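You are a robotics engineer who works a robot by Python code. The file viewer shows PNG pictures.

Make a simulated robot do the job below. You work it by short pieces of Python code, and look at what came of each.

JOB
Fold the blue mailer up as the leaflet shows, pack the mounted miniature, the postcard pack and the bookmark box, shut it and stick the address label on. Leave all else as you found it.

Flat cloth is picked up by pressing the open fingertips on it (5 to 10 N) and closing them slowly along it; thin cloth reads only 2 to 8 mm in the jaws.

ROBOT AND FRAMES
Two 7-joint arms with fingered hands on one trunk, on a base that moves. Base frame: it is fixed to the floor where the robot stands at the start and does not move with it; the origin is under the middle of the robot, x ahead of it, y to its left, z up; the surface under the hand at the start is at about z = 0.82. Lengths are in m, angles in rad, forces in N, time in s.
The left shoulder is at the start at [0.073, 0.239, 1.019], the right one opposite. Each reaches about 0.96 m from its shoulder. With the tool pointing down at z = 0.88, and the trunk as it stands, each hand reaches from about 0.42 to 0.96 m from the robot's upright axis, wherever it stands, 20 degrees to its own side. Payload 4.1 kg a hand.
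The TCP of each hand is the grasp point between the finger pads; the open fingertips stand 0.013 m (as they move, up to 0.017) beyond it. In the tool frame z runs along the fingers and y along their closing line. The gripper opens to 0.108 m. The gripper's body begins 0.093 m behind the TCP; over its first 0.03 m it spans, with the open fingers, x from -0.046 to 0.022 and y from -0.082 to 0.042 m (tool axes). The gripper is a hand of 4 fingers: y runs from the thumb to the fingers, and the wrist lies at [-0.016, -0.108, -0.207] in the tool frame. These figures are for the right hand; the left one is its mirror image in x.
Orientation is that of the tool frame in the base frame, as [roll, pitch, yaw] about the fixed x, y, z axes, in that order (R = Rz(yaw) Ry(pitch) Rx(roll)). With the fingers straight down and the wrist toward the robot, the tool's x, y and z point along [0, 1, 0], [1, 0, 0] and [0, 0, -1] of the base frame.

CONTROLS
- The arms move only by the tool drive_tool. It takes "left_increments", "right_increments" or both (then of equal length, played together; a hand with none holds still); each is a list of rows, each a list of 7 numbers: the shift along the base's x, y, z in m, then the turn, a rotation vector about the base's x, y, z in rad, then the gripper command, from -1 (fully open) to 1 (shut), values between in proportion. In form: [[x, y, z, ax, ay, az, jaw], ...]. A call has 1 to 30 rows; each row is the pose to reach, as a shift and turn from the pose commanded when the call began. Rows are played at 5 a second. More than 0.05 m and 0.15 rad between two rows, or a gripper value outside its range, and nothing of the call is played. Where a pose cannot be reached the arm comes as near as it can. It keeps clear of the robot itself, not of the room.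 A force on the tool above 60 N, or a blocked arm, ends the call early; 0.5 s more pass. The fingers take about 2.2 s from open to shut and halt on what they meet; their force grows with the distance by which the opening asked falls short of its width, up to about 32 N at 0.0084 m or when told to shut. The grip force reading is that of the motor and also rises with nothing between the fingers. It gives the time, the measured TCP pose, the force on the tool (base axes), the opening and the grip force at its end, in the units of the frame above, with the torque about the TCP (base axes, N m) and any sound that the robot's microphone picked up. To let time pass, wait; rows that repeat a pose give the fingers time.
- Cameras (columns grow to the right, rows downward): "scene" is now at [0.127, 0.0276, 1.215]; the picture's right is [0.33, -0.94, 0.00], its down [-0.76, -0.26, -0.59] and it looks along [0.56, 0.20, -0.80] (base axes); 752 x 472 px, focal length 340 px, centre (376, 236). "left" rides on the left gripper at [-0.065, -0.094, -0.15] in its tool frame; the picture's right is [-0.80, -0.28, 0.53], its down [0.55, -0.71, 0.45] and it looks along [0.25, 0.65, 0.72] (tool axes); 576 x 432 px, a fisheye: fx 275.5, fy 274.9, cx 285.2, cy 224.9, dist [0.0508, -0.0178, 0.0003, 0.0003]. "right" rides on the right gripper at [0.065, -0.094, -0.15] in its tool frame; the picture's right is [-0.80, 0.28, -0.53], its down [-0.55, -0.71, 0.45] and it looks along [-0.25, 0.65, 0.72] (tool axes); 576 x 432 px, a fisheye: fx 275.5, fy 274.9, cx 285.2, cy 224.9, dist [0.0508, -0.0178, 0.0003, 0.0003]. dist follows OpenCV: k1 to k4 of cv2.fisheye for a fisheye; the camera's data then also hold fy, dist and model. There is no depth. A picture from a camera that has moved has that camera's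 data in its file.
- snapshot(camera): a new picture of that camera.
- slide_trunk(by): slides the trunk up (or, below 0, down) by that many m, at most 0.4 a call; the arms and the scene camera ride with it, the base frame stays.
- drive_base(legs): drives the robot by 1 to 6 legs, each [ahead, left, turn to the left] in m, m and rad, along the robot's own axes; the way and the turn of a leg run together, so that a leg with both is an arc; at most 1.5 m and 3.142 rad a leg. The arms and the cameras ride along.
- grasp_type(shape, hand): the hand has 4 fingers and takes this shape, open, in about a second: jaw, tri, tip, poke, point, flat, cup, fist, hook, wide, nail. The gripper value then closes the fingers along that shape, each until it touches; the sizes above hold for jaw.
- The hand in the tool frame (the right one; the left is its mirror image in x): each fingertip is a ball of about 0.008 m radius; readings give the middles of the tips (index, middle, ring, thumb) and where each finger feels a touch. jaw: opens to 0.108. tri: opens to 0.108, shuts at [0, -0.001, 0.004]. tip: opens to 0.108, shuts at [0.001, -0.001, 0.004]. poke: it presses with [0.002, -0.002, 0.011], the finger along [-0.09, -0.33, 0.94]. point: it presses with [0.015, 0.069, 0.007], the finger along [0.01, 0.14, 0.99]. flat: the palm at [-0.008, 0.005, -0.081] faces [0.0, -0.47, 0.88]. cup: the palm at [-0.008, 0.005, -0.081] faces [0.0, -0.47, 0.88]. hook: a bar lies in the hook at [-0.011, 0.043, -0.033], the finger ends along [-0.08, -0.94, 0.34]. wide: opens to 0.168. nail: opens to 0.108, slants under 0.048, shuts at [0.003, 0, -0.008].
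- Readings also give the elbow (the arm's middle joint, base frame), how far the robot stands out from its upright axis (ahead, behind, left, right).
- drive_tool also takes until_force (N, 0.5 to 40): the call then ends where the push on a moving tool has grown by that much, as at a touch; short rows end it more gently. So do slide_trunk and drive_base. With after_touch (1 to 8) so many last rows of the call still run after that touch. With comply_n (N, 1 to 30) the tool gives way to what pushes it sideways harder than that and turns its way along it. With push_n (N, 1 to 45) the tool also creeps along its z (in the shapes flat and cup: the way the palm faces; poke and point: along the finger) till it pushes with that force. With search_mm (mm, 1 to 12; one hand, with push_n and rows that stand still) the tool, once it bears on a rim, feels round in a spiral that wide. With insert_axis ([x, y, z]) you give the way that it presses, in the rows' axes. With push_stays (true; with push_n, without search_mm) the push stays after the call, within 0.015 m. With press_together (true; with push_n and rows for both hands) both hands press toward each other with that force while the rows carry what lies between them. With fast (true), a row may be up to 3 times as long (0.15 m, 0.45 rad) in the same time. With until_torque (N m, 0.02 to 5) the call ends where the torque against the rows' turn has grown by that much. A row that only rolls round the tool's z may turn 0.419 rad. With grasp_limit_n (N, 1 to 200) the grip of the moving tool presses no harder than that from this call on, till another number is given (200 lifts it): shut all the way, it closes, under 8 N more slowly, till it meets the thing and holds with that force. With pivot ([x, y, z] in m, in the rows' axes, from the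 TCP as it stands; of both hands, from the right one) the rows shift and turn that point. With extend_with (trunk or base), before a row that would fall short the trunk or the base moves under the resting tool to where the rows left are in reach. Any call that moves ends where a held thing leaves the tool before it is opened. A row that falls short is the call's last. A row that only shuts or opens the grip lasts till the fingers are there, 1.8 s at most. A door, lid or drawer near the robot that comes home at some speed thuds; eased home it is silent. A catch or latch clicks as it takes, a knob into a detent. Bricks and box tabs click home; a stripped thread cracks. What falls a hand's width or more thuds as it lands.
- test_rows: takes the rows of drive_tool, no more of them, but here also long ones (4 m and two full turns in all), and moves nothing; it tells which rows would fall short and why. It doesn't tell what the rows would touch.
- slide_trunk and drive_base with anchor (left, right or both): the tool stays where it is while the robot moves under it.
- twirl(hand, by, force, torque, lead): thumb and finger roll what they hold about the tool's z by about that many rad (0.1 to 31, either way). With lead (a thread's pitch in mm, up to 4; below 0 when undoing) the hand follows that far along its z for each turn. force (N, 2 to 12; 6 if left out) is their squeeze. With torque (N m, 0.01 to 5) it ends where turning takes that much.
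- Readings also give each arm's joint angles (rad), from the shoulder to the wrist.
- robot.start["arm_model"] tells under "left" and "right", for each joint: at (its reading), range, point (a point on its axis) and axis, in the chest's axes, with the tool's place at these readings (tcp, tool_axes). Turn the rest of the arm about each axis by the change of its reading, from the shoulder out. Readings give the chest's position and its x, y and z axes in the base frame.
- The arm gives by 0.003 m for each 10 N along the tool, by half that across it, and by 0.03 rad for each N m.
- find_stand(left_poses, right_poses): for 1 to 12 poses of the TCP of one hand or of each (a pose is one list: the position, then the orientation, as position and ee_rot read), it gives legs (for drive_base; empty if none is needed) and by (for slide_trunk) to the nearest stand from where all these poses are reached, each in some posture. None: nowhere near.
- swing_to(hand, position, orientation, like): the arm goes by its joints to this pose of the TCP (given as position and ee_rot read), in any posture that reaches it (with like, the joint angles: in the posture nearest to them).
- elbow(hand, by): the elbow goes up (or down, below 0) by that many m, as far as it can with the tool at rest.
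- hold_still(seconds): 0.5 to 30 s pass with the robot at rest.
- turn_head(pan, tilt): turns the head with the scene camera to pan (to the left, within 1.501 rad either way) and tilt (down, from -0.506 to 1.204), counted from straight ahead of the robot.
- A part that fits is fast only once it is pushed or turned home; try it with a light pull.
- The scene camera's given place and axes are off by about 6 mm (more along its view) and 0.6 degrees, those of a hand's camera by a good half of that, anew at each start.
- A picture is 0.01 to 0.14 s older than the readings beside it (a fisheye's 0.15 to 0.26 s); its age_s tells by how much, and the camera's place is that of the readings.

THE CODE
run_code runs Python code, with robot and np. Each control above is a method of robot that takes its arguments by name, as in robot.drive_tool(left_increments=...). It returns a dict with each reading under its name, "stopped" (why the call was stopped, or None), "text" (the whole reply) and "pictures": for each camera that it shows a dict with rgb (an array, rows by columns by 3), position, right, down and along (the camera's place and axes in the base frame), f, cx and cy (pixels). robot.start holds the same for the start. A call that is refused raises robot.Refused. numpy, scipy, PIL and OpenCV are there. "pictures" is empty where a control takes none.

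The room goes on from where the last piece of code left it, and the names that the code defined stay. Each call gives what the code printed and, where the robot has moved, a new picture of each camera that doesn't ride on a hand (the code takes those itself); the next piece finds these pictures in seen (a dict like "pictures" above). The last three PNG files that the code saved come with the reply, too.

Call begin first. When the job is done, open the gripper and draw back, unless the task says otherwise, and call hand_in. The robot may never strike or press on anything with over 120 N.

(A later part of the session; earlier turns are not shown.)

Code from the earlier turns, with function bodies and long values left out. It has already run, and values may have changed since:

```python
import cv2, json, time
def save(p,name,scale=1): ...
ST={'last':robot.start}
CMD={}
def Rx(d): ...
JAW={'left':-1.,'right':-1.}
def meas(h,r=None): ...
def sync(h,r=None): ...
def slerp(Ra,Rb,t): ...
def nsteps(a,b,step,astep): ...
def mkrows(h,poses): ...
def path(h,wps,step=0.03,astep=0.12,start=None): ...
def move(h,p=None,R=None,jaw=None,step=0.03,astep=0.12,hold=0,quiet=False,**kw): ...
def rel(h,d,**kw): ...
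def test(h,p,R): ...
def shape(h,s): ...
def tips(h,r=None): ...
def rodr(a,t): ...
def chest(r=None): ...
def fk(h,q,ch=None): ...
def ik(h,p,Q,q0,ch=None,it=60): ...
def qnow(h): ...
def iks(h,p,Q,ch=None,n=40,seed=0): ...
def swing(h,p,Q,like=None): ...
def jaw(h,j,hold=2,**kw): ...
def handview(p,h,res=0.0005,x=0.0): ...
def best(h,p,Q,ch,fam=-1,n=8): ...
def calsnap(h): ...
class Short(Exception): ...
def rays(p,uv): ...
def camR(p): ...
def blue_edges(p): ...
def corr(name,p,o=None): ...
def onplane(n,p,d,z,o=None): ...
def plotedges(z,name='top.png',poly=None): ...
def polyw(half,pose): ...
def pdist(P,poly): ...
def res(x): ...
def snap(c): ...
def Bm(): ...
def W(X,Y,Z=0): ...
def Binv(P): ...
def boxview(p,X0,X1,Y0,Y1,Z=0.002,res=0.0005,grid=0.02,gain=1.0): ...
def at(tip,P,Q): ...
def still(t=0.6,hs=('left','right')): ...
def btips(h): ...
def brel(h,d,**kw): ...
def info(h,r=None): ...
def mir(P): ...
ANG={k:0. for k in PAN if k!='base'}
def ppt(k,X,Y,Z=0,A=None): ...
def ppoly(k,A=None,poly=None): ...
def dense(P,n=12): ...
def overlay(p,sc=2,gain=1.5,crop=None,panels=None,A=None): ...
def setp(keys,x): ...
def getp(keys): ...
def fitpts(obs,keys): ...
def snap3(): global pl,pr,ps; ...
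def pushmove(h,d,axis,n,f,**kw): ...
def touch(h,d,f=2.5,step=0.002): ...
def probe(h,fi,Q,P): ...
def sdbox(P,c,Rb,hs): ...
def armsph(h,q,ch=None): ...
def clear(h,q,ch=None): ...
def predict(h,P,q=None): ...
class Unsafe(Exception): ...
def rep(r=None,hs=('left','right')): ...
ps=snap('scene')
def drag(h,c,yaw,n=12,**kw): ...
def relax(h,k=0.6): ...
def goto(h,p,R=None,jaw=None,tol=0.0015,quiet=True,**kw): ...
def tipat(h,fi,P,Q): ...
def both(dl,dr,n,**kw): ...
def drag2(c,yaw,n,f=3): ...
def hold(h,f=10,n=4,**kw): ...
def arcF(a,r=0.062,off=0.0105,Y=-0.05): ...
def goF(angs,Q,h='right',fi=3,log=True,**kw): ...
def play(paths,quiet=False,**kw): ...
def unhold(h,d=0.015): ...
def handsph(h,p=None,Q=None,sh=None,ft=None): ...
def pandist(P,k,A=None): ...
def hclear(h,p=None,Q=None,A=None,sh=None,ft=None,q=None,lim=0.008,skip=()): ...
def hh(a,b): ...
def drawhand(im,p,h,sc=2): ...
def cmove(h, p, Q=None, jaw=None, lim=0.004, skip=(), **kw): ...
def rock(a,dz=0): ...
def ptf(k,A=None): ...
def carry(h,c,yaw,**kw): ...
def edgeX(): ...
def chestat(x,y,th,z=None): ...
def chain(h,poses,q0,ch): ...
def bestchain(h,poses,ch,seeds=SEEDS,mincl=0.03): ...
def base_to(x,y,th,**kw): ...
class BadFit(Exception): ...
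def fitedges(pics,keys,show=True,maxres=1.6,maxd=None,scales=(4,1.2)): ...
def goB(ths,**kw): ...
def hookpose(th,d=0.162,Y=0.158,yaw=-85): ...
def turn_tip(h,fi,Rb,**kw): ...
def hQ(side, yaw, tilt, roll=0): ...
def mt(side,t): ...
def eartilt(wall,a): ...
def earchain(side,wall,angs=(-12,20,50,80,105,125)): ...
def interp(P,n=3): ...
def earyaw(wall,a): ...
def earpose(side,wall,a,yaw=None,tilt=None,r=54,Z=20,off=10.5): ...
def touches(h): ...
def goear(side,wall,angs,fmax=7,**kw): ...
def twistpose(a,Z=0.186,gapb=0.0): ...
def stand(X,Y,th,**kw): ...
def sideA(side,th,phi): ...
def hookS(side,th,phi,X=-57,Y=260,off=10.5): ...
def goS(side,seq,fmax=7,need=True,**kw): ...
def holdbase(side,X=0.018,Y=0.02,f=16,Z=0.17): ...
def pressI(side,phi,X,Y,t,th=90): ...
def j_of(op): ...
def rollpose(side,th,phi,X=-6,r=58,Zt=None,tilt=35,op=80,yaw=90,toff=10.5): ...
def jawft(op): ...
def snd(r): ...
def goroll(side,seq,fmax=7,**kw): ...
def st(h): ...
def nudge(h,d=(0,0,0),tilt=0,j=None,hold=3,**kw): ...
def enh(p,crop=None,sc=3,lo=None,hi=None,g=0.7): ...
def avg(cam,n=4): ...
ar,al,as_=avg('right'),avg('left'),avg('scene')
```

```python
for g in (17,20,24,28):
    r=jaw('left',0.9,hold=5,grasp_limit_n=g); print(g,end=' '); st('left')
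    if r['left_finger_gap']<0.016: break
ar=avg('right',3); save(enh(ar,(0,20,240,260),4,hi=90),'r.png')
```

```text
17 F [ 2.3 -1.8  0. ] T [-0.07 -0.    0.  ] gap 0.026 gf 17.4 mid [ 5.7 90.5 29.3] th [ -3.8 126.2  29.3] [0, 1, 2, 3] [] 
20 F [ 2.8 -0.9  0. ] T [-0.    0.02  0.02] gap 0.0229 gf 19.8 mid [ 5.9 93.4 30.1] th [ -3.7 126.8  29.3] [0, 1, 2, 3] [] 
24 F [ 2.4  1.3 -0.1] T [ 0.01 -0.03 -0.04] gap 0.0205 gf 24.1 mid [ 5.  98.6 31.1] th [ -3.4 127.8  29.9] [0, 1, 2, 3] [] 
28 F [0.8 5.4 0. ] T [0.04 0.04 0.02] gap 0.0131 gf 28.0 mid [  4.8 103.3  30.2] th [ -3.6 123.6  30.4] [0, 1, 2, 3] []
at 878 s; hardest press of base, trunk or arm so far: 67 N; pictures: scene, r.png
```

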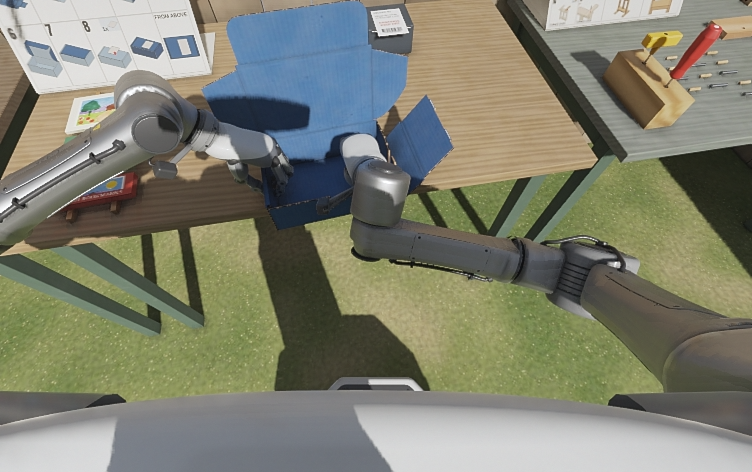

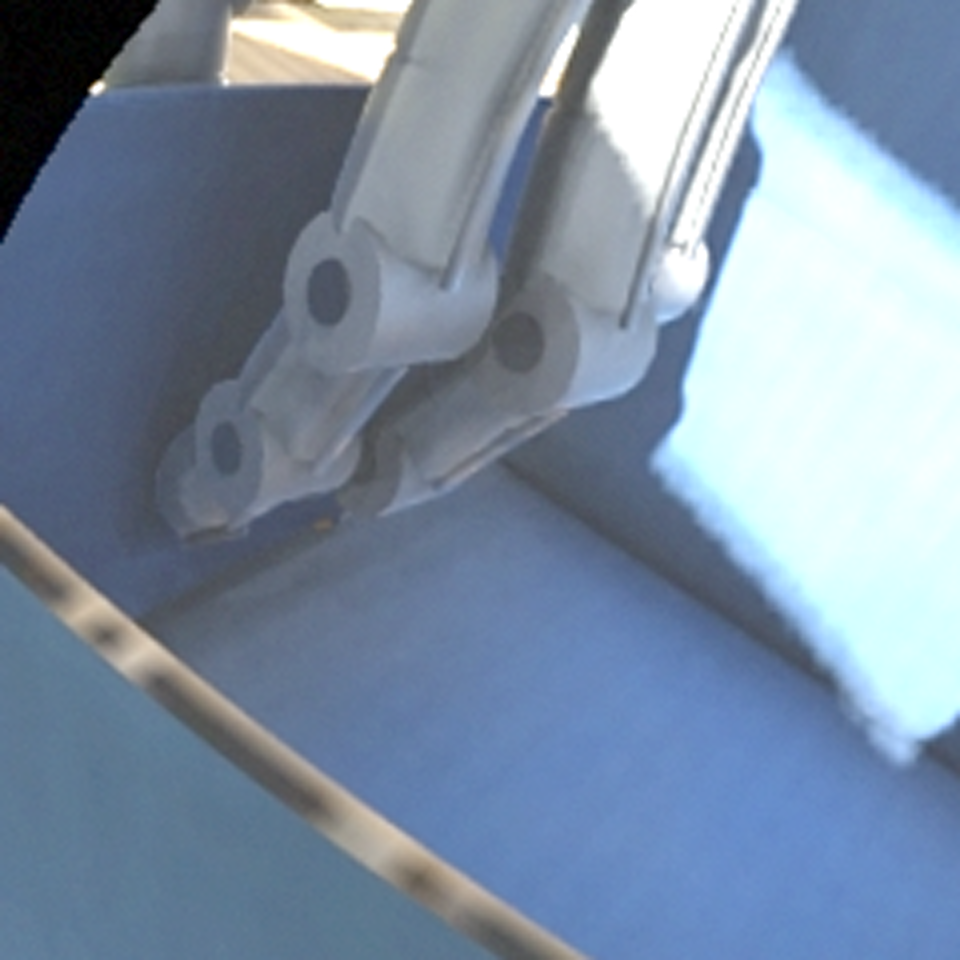

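```python
print(ST['last']['text']); print(list(ST['last'].keys()))
nudge('left',(0,3,0),hold=4)
print(ST['last']['text'][-400:])
```

```text
t: 877.5
left_position: [0.1977, 0.1353, 0.8524]
left_ee_rot: [3.131, 0.0, -0.063]
left_force: [-0.3, 6.5, -0.4]
left_mean force: [1.08, 5.38, 0.0]
left_torque: [0.04, 0.04, 0.02]
left_finger_gap: 0.0131
left_finger_force: 28.0
left_shape: jaw
left_fingertips: [[-0.0098, 0.011, 0.0027], [0.0088, 0.0115, 0.0018], [0.0259, 0.0114, -0.0017], [0.0003, -0.0087, 0.0014]]
left_touch: [[-0.0089, 0.0057, 0.0028], [0.0089, 0.0055, 0.0009], [0.0264, 0.0047, -0.0019], [-0.0009, -0.0031, 0.001]]
left_joint angles: [0.525, 1.0, -0.634, 2.129, 1.389, -1.141, -0.408]
left_elbow: [0.0303, 0.5285, 1.0299]
right_position: [0.2112, -0.0357, 0.8295]
right_ee_rot: [2.783, 0.004, 1.506]
right_force: [-2.8, -3.1, 16.5]
right_mean force: [-3.72, -2.17, 16.31]
right_still pressing with: 16
right_torque: [0.0, -0.16, -0.01]
right_finger_gap: 0.0
right_finger_force: 0.0
right_shape: poke
right_fingertips: [[0.0011, 0.0068, 0.0051], [-0.0102, -0.0038, -0.0512], [-0.0271, -0.008, -0.0592], [0.0063, -0.0027, -0.0441]]
right_touch: [[0.002, 0.0071, 0.0094], -, -, -]
right_joint angles: [0.625, 0.358, -1.176, 1.901, -0.232, -1.361, 1.244]
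right_elbow: [-0.1537, -0.313, 0.909]
left joints allow a turn about the tool's z of: [3.142, -1.92]
trunk travel left (down, up): [-0.704, 0.236]
robot x, y, heading: [-0.3661, 0.0847, -0.276]
stands out: [0.624, 0.289, 0.617, 0.384]
chest position: [-0.3629, 0.0866, 1.1959]
chest axes: [[0.9608, -0.2774, -0.0019], [0.2774, 0.9608, -0.0014], [0.0022, 0.0008, 1.0]]
head pan, tilt: [-0.002, 1.051]
hardest press of base, trunk or arm so far: 67 N
stops so far: 1
['stopped', 'text', 't', 'left_position', 'left_ee_rot', 'left_force', 'left_mean force', 'left_torque', 'left_finger_gap', 'left_finger_force', 'left_shape', 'left_fingertips', 'left_touch', 'left_joint angles', 'left_elbow', 'right_position', 'right_ee_rot', 'right_force', 'right_mean force', 'right_still pressing with', 'right_torque', 'right_finger_gap', 'right_finger_force', 'right_shape', 'right_fingertips', 'right_touch', 'right_joint angles', 'right_elbow', "left joints allow a turn about the tool's z of", 'trunk travel left (down, up)', 'robot x, y, heading', 'stands out', 'chest position', 'chest axes', 'head pan, tilt', 'hardest press of base, trunk or arm so far', 'stops so far', 'pictures']
F [-0.8 -0.3  0.1] T [-0.03 -0.02 -0.07] gap 0.0117 gf 24.6 mid [  5.4 102.6  31.1] th [ -5.4 122.8  31.4] [0, 1, 2, 3] [] 
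 about the tool's z of: [3.142, -1.92]
trunk travel left (down, up): [-0.704, 0.236]
robot x, y, heading: [-0.366, 0.0847, -0.276]
stands out: [0.625, 0.289, 0.618, 0.384]
chest position: [-0.3615, 0.086, 1.1977]
chest axes: [[0.9608, -0.2773, -0.0023], [0.2773, 0.9608, -0.0009], [0.0025, 0.0002, 1.0]]
head pan, tilt: [-0.002, 1.051]
hardest press of base, trunk or arm so far: 67 N
stops so far: 1
at 879 s; hardest press of base, trunk or arm so far: 67 N; pictures: scene
```

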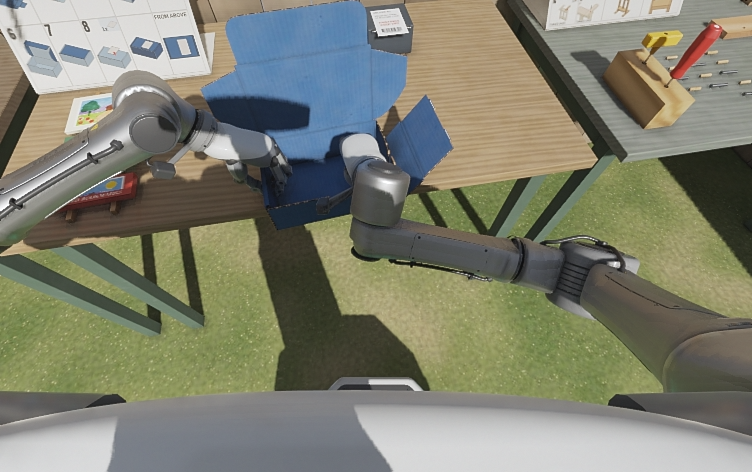

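```python
r=jaw('left',1.0,hold=5,grasp_limit_n=32); st('left'); print([l for l in r['text'].split('\n') if not l.startswith(('left_','right_'))])
nudge('left',(0,0,-2),hold=3)
a1=avg('right',3)
for op in (12,18,26,36):
    r=jaw('left',j_of(op),hold=4); print(op,end=' '); st('left')
a2=avg('right',3)
save(np.hstack([enh(a1,(0,20,200,220),4,hi=90),enh(a2,(0,20,200,220),4,hi=90)]),'r.png')
```

```text
F [-1.2 -1.3 -0. ] T [-0.06  0.04 -0.18] gap 0.0108 gf 31.9 mid [  4.7 103.   30.8] th [ -5.7 122.8  31.5] [0, 1, 2, 3] [] 
['t: 880.6', "left joints allow a turn about the tool's z of: [3.142, -1.92]", 'trunk travel left (down, up): [-0.704, 0.236]', 'robot x, y, heading: [-0.366, 0.0847, -0.276]', 'stands out: [0.626, 0.289, 0.618, 0.384]', 'chest position: [-0.3614, 0.086, 1.1977]', 'chest axes: [[0.9608, -0.2773, -0.0024], [0.2773, 0.9608, -0.0009], [0.0026, 0.0002, 1.0]]', 'head pan, tilt: [-0.002, 1.051]', 'hardest press of base, trunk or arm so far: 67 N', 'stops so far: 1']
F [-1.6  1.1  1.2] T [-0.05 -0.   -0.09] gap 0.0095 gf 32.5 mid [  5.  103.1  30.7] th [ -5.5 122.8  31.4] [0, 1, 2, 3] [] 
12 F [-0.8  0.2  0.8] T [0.   0.   0.02] gap 0.0124 gf 0.0 mid [  6.2 100.   27. ] th [ -3.5 127.7  29.4] [0] ['heard: click, click'] 
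18 F [ 0.2  0.  -0. ] T [ 0.02 -0.02  0.01] gap 0.0184 gf 0.1 mid [ 5.6 97.3 27.4] th [ -4.3 132.   28.8] [] [] 
26 F [ 0.  -0.2  0.1] T [-0.04  0.01  0.02] gap 0.0251 gf 0.1 mid [ 6.1 93.3 26.9] th [ -3.1 134.7  29.3] [] [] 
36 F [ 0.  -0.1  0. ] T [-0.    0.04  0.  ] gap 0.0347 gf 0.1 mid [ 5.8 88.3 27.4] th [ -2.  140.4  28.7] [] []
at 887 s; hardest press of base, trunk or arm so far: 67 N; pictures: scene, r.png
```

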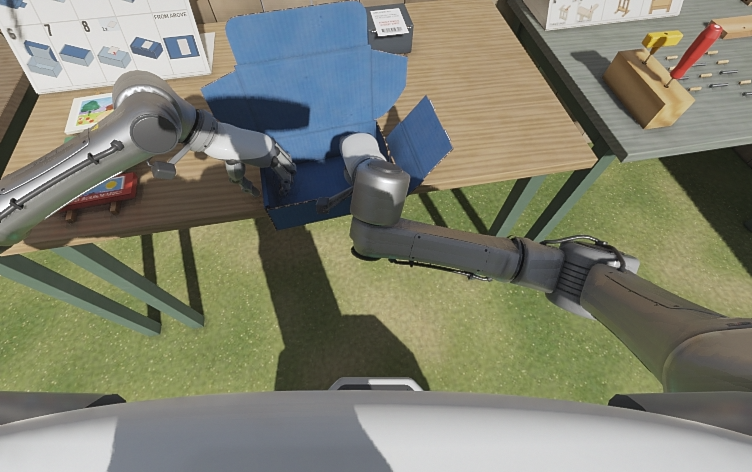

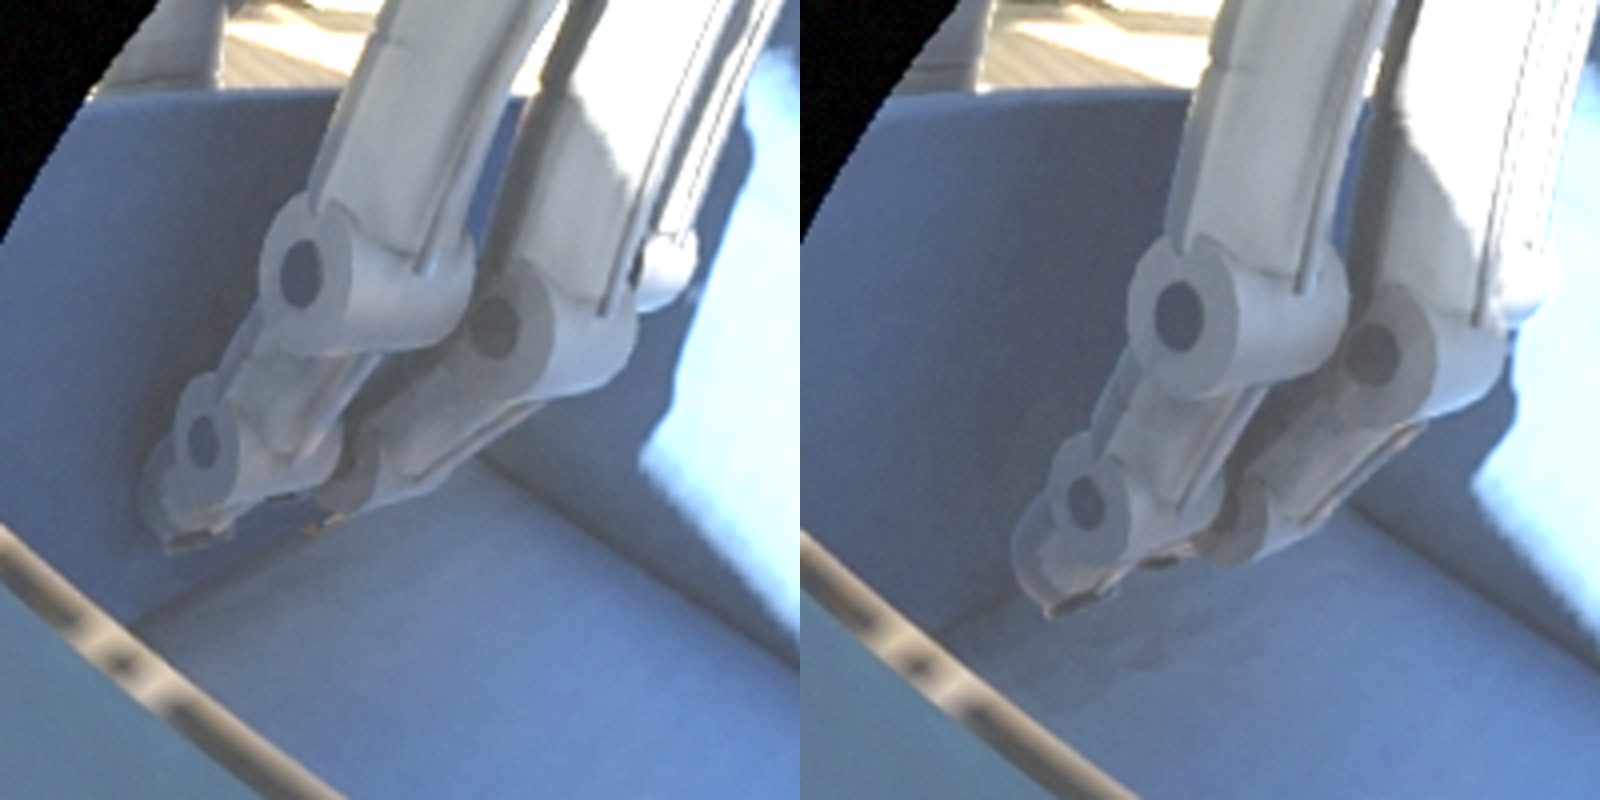

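```python
ANG.update(SL=90,TL=90,IL=90,eFL=90,eBL=90)
jaw('left',JAW['left'],hold=1,grasp_limit_n=18)
p,Q=CMD['left']
move('left',p+[0,0,0.09],Q,quiet=True,step=0.02)
cmove('left',W(0.0,0.25,0.16),hQ('L',45,10))
unhold('right')
p,Q=CMD['right']; cmove('right',p+[0,0,0.12],Q,lim=0.002)
cmove('right',W(-0.02,-0.14,0.19),hQ('R',10,15))
cmove('right',W(0.0,-0.27,0.19),hQ('R',45,10),hold=2)
snap3()
fitedges([ps,pl,pr],['x','y','yaw','F','B','SR','lid','dL','dR','tuck'])
save(overlay(ps,3,crop=(160,0,480,260)),'s.png'); save(enh(pl,None,1.5,hi=230),'l.png'); save(enh(pr,None,1.5,hi=230),'r.png')
print(qnow('left'),qnow('right'))
```

```text
{'x': 195.7, 'y': 18.6, 'yaw': -1.9, 'F': 88.7, 'B': 86.1, 'SR': 53.4, 'lid': 1.8, 'dL': -2.6, 'dR': 1.0, 'tuck': -2.2} med res 0.37
[ 0.003  1.356 -0.068  2.435  1.101 -0.909  0.377] [ 0.756  0.995 -0.518  2.091  1.358 -1.136  0.019]
at 896 s; hardest press of base, trunk or arm so far: 67 N; pictures: scene, s.png, l.png, r.png
```

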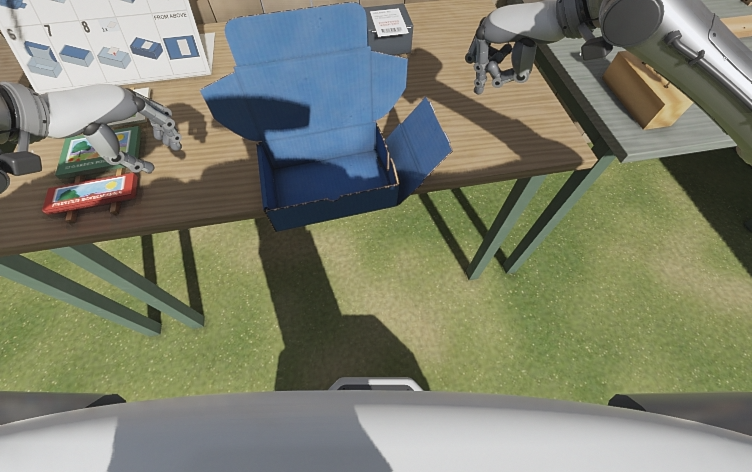

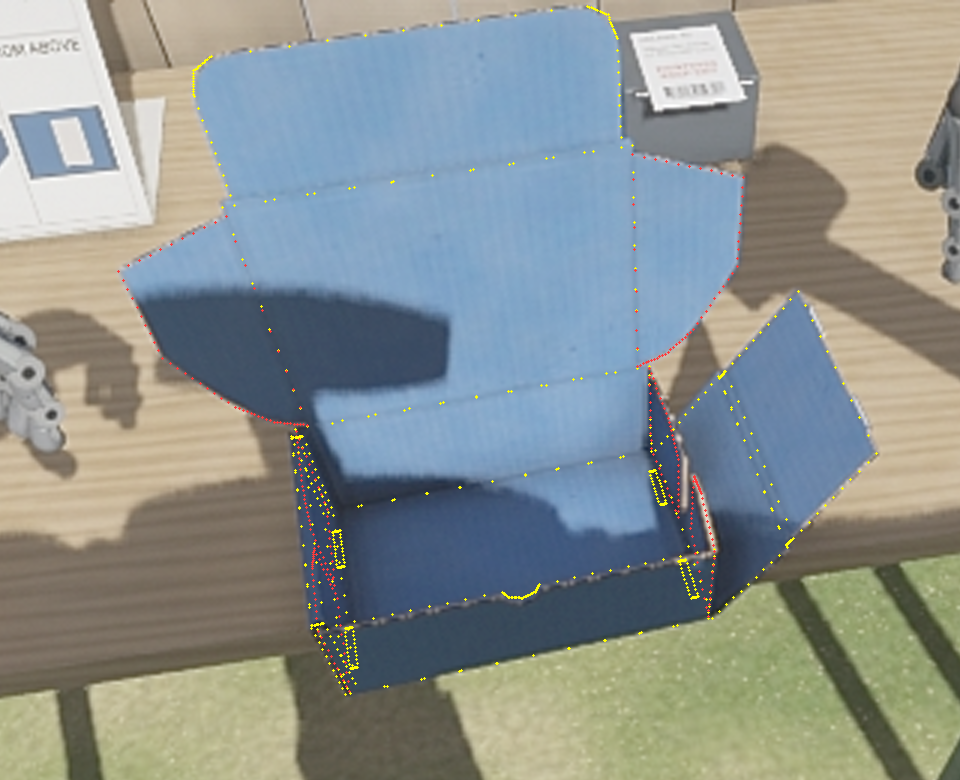

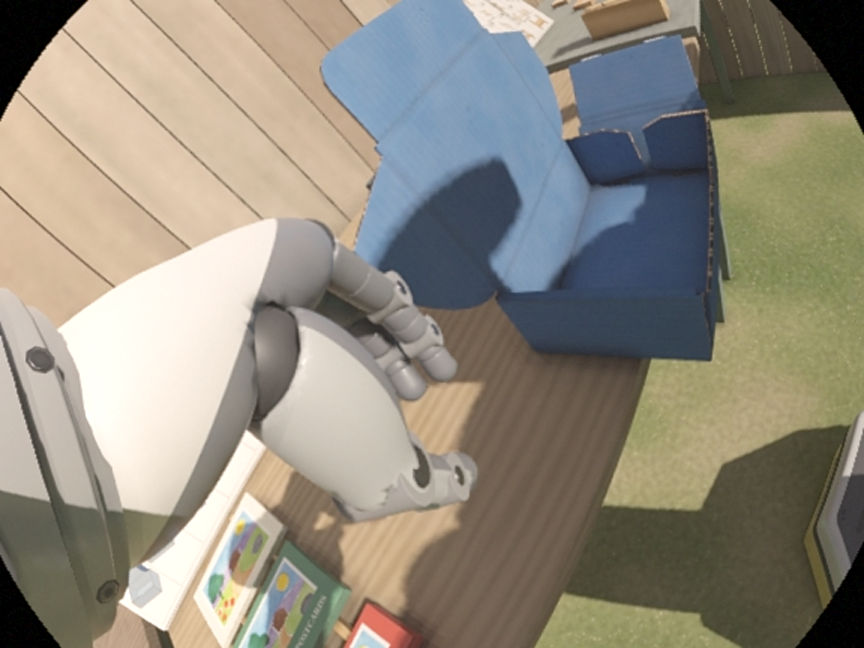

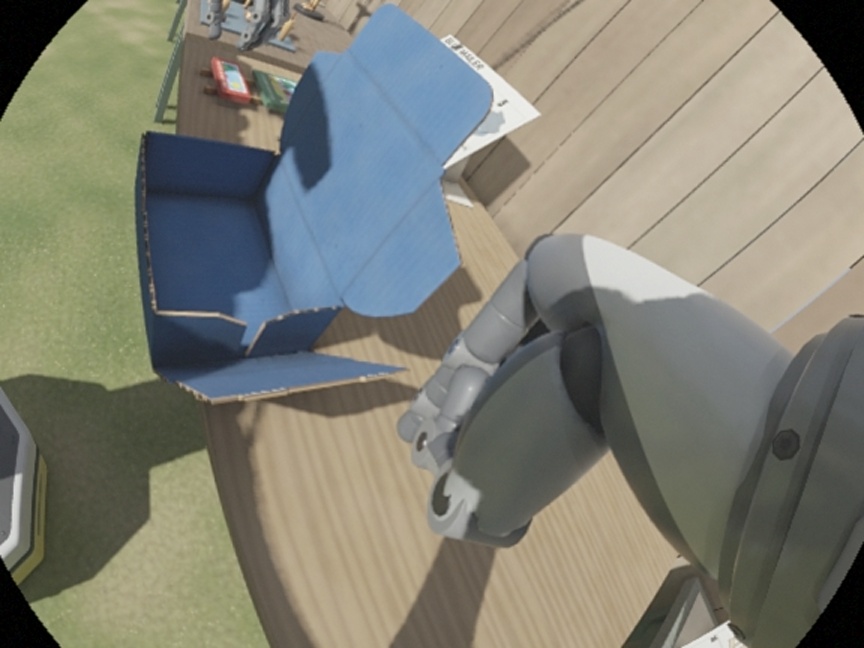

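```python
cmove('left',W(0.02,0.27,0.17),hQ('L',45,10))
cmove('right',W(0.02,-0.29,0.18),hQ('R',45,10))
stand(-0.565,-0.031,0.22,anchor='both')
sync('left'); sync('right')
print(ST['last']['robot x, y, heading'],qnow('left'),qnow('right'),ST['last']['left_elbow'],ST['last']['right_elbow'])
shape('left','poke'); sync('left'); shape('right','nail'); sync('right'); jaw('right',0.15,hold=4)
snap3()
fitedges([ps,pl,pr],['x','y','yaw','F','B','SR','lid','eFR','eBR'])
print(JAW,btips('right'))
save(overlay(ps,3,crop=(260,0,580,260)),'s.png')
```

```text
base [-0.3695, 0.0101, 0.186] None
[-0.3695, 0.0101, 0.186] [ 0.761  0.967 -0.569  2.037  1.321 -1.096  0.002] [-0.038  1.44   0.042  2.321  1.328 -0.85   0.206] [-0.1492, 0.5719, 1.0728] [-0.1663, -0.5837, 1.1495]
{'x': 195.4, 'y': 18.4, 'yaw': -2.0, 'F': 88.7, 'B': 86.0, 'SR': 53.1, 'lid': 1.8, 'eFR': 84.0, 'eBR': 89.3} med res 0.46
{'left': -1.0, 'right': 0.15} [[  41.7 -269.   191.5]
 [  20.3 -307.1  229.1]
 [  28.6 -322.5  237.2]
 [   0.1 -315.7  182.8]]
at 909 s; hardest press of base, trunk or arm so far: 67 N; pictures: scene, s.png
```

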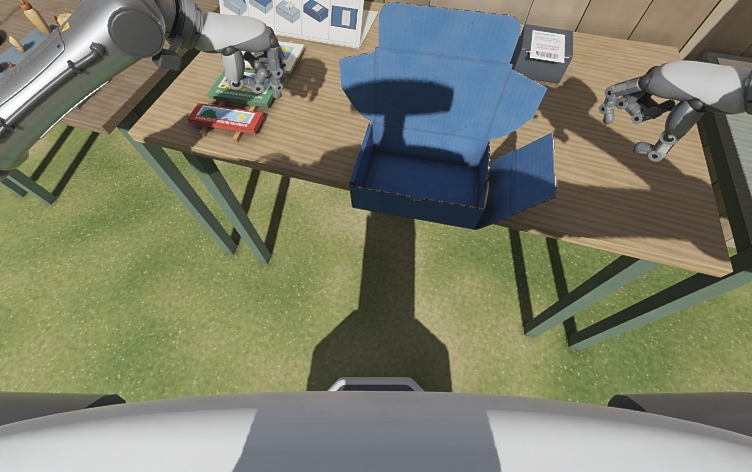

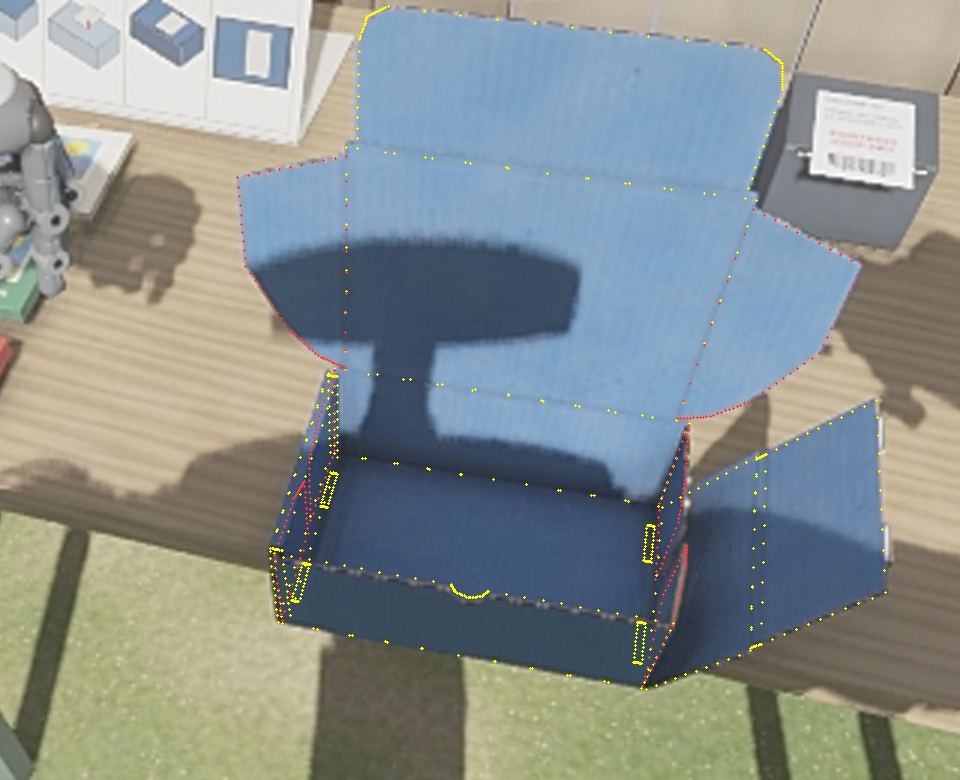

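```python
holdbase('L',X=0.02,Y=0.048,f=16,Z=0.18)
print(qnow('left'),clear('left',qnow('left')))
oh=handsph('left')
for th,phi in [(44,0),(48,0),(53,0),(65,0),(80,0),(90,0),(90,25),(90,50),(90,76)]:
    p,Q,A=hookS('R',th,phi,X=-50)
    print(th,phi,np.round(Binv(p)*1000),hh(handsph('right',p,Q),oh),hclear('right',p,Q,A), hclear('right',p,Q) if th<53 else '')
```

```text
L [16.4 49.6  9.9] F [-1.6, 1.12, 13.81] idx [17.4 46.6  7.4] th [-1.6 43.9 50.9] touch [[-0.0052, 0.0034, 0.0103], None, None, None] None
[ 0.606  0.342 -1.159  1.899 -0.244 -1.358  1.227] (np.float64(0.1138225149338374), 'table', 3)
44 0 [ -52. -196.   96.] (137, 'idx2', 'cam') {'IR': (0, 'th3')} {'IR': (-3, 'mid2')}
48 0 [ -52. -189.  103.] (131, 'idx2', 'cam') {'IR': (0, 'th3')} {'IR': (7, 'mid2')}
53 0 [ -53. -180.  111.] (123, 'idx2', 'cam') {'IR': (0, 'th3')} 
65 0 [ -56. -157.  127.] (103, 'idx2', 'cam') {'IR': (0, 'th3')} 
80 0 [ -57. -123.  138.] (79, 'idx2', 'cam') {'IR': (0, 'th3')} 
90 0 [-57. -99. 141.] (65, 'idx3', 'cam') {'IR': (0, 'th3')} 
90 25 [-57. -72. 137.] (48, 'idx3', 'cam') {'IR': (0, 'th3')} 
90 50 [-57. -49. 121.] (34, 'idx1', 'flange') {'IR': (0, 'th3')} 
90 76 [-56. -32.  96.] (6, 'idx1', 'palm') {'IR': (0, 'th3')}
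at 920 s; hardest press of base, trunk or arm so far: 67 N; pictures: scene
```

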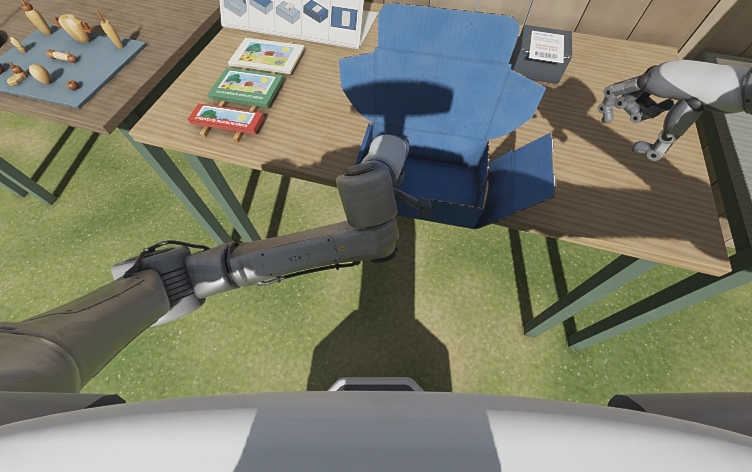

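```python
p,Q,A=hookS('R',50.5,0,X=-50); u=Bm()@np.array([0,-np.cos(np.radians(53)),np.sin(np.radians(53))])
cmove('right',p+0.075*u+[0,0,0.01],Q)
cmove('right',p+0.04*u,Q,exact=True)
cmove('right',p,Q,lim=0.001,exact=True); info('right')
ok=goS('R',[(56,0)],need=False,X=-50) and goS('R',[(66,0),(78,0),(88,2),(90,14),(90,28),(90,44),(90,60)],X=-50)
ANG.update(sideA('R',90,60))
snap3(); save(overlay(pr,1.5,panels=['SR','TR','IR']),'r.png'); save(overlay(ps,3,crop=(260,60,580,260),panels=['SR','TR','IR','F']),'s.png'); save(pl,'l.png',1.5)
```

```text
R [ -53.7 -184.7  106.5] F [0.27, -0.03, 0.11] idx [ -56.  -159.7  126. ] th [ -50.7 -217.4  100.9] touch None None
56 0 Fn 0.07 F [-0.   0.2 -0.4] tip [ -49.2 -208.6  109.2] []
66 0 Fn -0.03 F [-0.2  0.3 -0.6] tip [ -48.9 -188.4  121.4] []
stop
at 930 s; hardest press of base, trunk or arm so far: 67 N; pictures: scene, r.png, s.png, l.png
```

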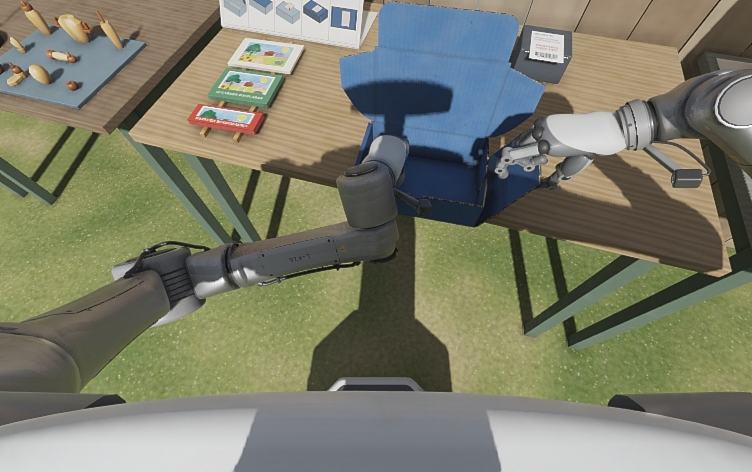

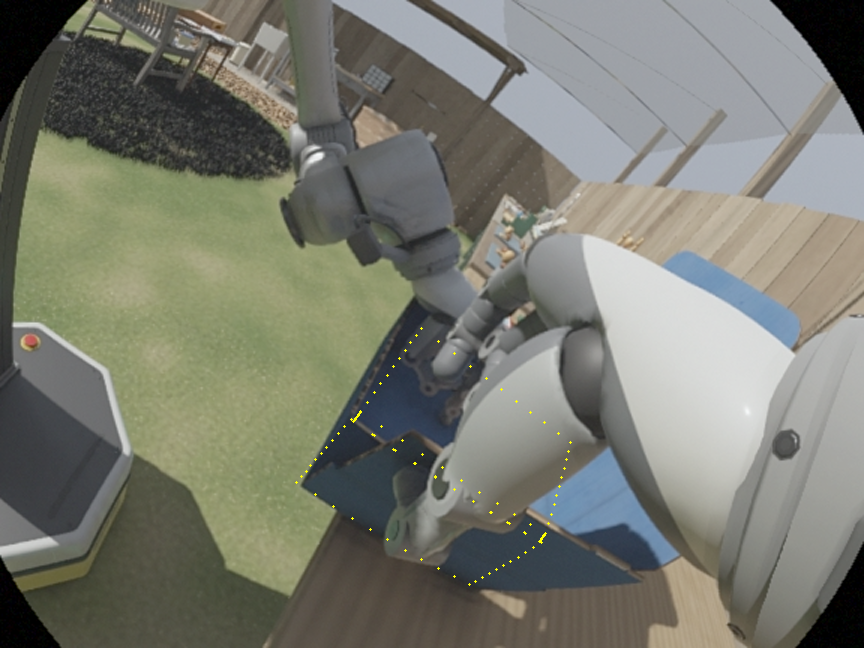

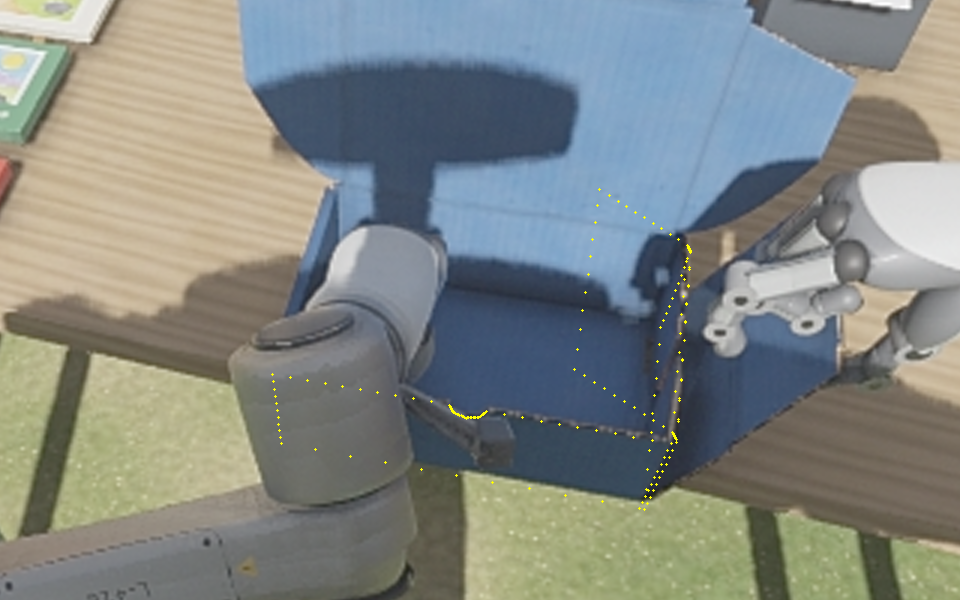

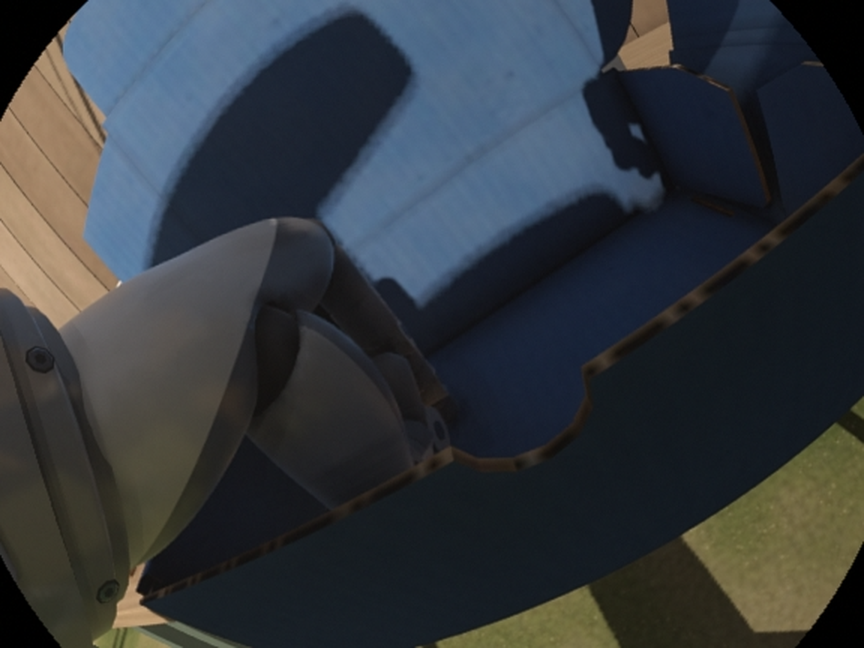

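```python
ANG.update(sideA('R',66,0))
fitedges([ps,pr],['x','y','yaw','SR','B'])
ok=goS('R',[(76,0),(85,0)],need=False,X=-50) and goS('R',[(90,6),(90,16),(90,28),(90,44),(90,60)],X=-50)
if ok: ANG.update(sideA('R',90,60))
snap3(); save(overlay(pr,1.5,panels=['SR','TR','IR']),'r.png'); save(overlay(ps,3,crop=(260,60,580,260),panels=['SR','TR','IR','F']),'s.png'); save(pl,'l.png',1.5)
```

```text
{'x': 202.4, 'y': 18.4, 'yaw': -1.7, 'SR': 64.7, 'B': 86.5} med res 0.56
76 0 Fn 0.24 F [-0.1 -0.2 -0.3] tip [ -48.8 -164.5  132.1] [3]
85 0 Fn 0.43 F [ 0.1 -0.4 -0.2] tip [ -49.4 -144.4  136.4] [3]
90 6 Fn 0.89 F [ 0.1 -0.9  0.4] tip [ -49.1 -126.7  140.1] [3]
90 16 Fn 1.01 F [ 0.2 -1.   0.1] tip [ -49.6 -116.1  140. ] [3]
90 28 Fn 1.31 F [ 0.1 -1.4  0.1] tip [ -49.2 -103.2  138.5] [3]
90 44 Fn 2.22 F [ 0.4 -2.   1.1] tip [-51.1 -85.7 131. ] [3]
90 60 Fn 1.44 F [ 0.2 -1.2  1. ] tip [-50.8 -72.9 119.4] [3]
at 938 s; hardest press of base, trunk or arm so far: 67 N; pictures: scene, r.png, s.png, l.png
```

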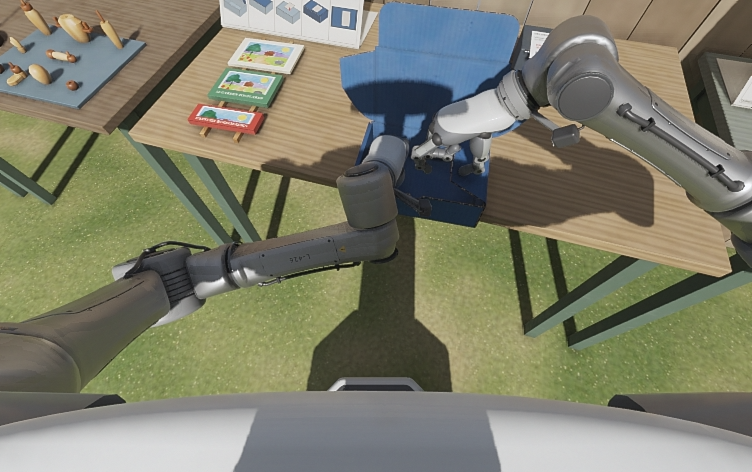

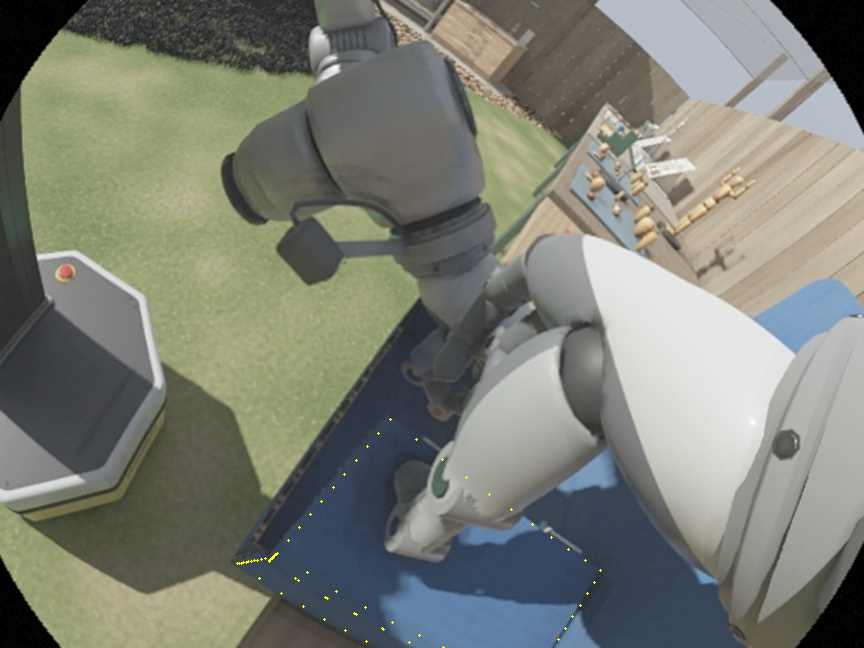

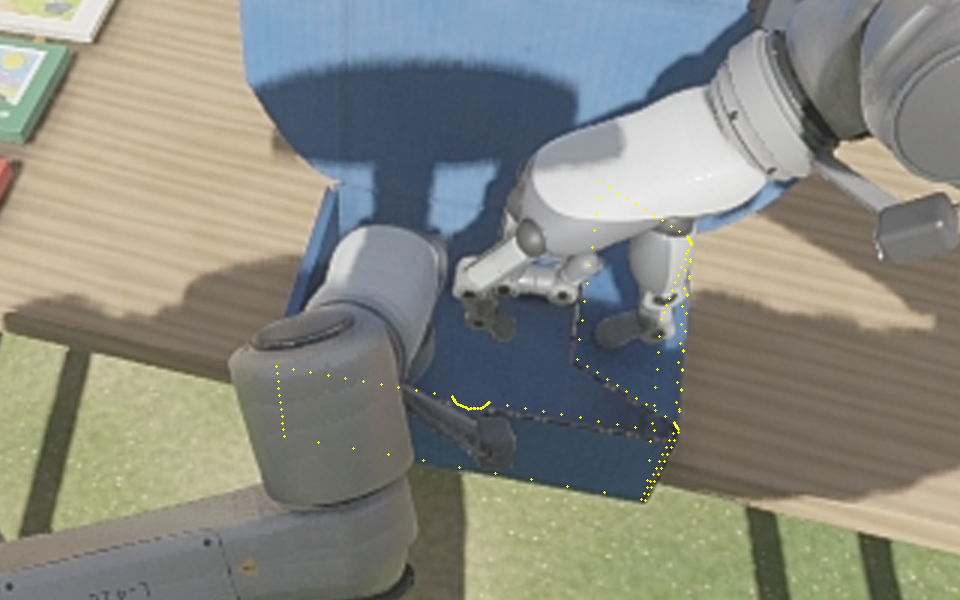

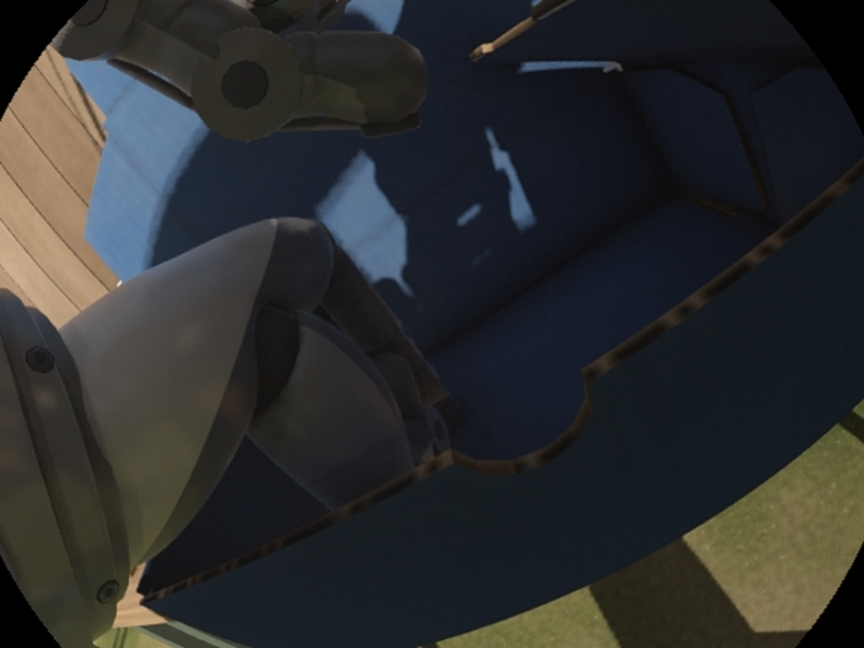

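```python
oh=handsph('left')
for phi,X,Y,t in ((70,-49,259,5),(80,-48,258,7),(88,-46,257,8),(96,-45,256,9),(102,-44,256,9)):
    A=sideA('R',90,phi); P=ppt('IR',X,-Y,-10.5,A); Q=hQ('R',98,t); d=hh(handsph('right',tipat('right',3,P,Q),Q),oh); print(d)
    if d[0]<8: break
    F=pressI('R',phi,X,Y,t)
    if np.linalg.norm(F)>6: break
a=snap('left'); save(enh(a,None,1.5,hi=150),'l.png')
pressI('R',86,-46,257,8); pressI('R',74,-49,259,5)
for th,phi in [(86,64),(78,58),(68,55),(58,54),(52,53)]: goS('R',[(th,phi)],need=False,X=-50)
p,Q=CMD['right']
move('right',p+Bm()@np.array([0,0.004,0.06]),Q,quiet=True,step=0.015)
move('right',p+Bm()@np.array([0,-0.08,0.07]),Q,quiet=True,hold=2)
ANG.update(SR=55,TR=29,IR=27)
shape('right','jaw'); sync('right'); jaw('right',j_of(80),hold=4)
snap3(); fitedges([ps,pr],['x','y','yaw','SR','TR','IR'])
save(overlay(pr,1.5,panels=['SR','TR','IR']),'r.png'); save(overlay(ps,3,crop=(260,60,580,260),panels=['SR','TR','IR','F']),'s.png')
```

```text
(19, 'idx2', 'palm')
90 70 Fn 1.85 F [-0.8 -0.9  1.6] tip [-48.6 -65.9 110.1] [3]
(16, 'idx2', 'palm')
90 80 Fn 1.6 F [-0.6  0.3  1.7] tip [-48.1 -65.6  98.5] [3]
(11, 'idx2', 'palm')
90 88 Fn 1.78 F [-0.2 -0.1  1.8] tip [-45.6 -62.6  90.9] [3]
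(9, 'idx1', 'palm')
90 96 Fn 1.42 F [-0.2 -0.6  1.5] tip [-45.3 -60.4  84.4] [3]
(9, 'idx1', 'palm')
90 102 Fn 2.0 F [-0.5  0.   2. ] tip [-46.3 -60.7  76.8] [3]
90 86 Fn 1.17 F [ 0.3 -0.   1.2] tip [-45.  -64.   93.5] [3]
90 74 Fn 0.94 F [-0.3 -0.2  0.9] tip [-48.2 -68.3 104.9] [3]
86 64 Fn 0.53 F [-0.2 -0.3  0.4] tip [-49.1 -77.6 118.1] [3]
78 58 Fn 0.39 F [-0.3  0.1  0.6] tip [-48.8 -99.4 126.2] [3]
68 55 Fn 0.25 F [0.1 0.  0.5] tip [ -50.5 -126.3  128.3] []
58 54 Fn 0.03 F [-0.2 -0.   0.1] tip [ -48.  -150.8  126. ] []
52 53 Fn -0.1 F [0.2 0.1 0.2] tip [ -49.8 -165.1  123.6] []
{'x': 201.2, 'y': 19.9, 'yaw': -2.2, 'SR': 63.7, 'TR': 28.2, 'IR': 17.9} med res 0.31
at 955 s; hardest press of base, trunk or arm so far: 67 N; pictures: scene, l.png, r.png, s.png
```

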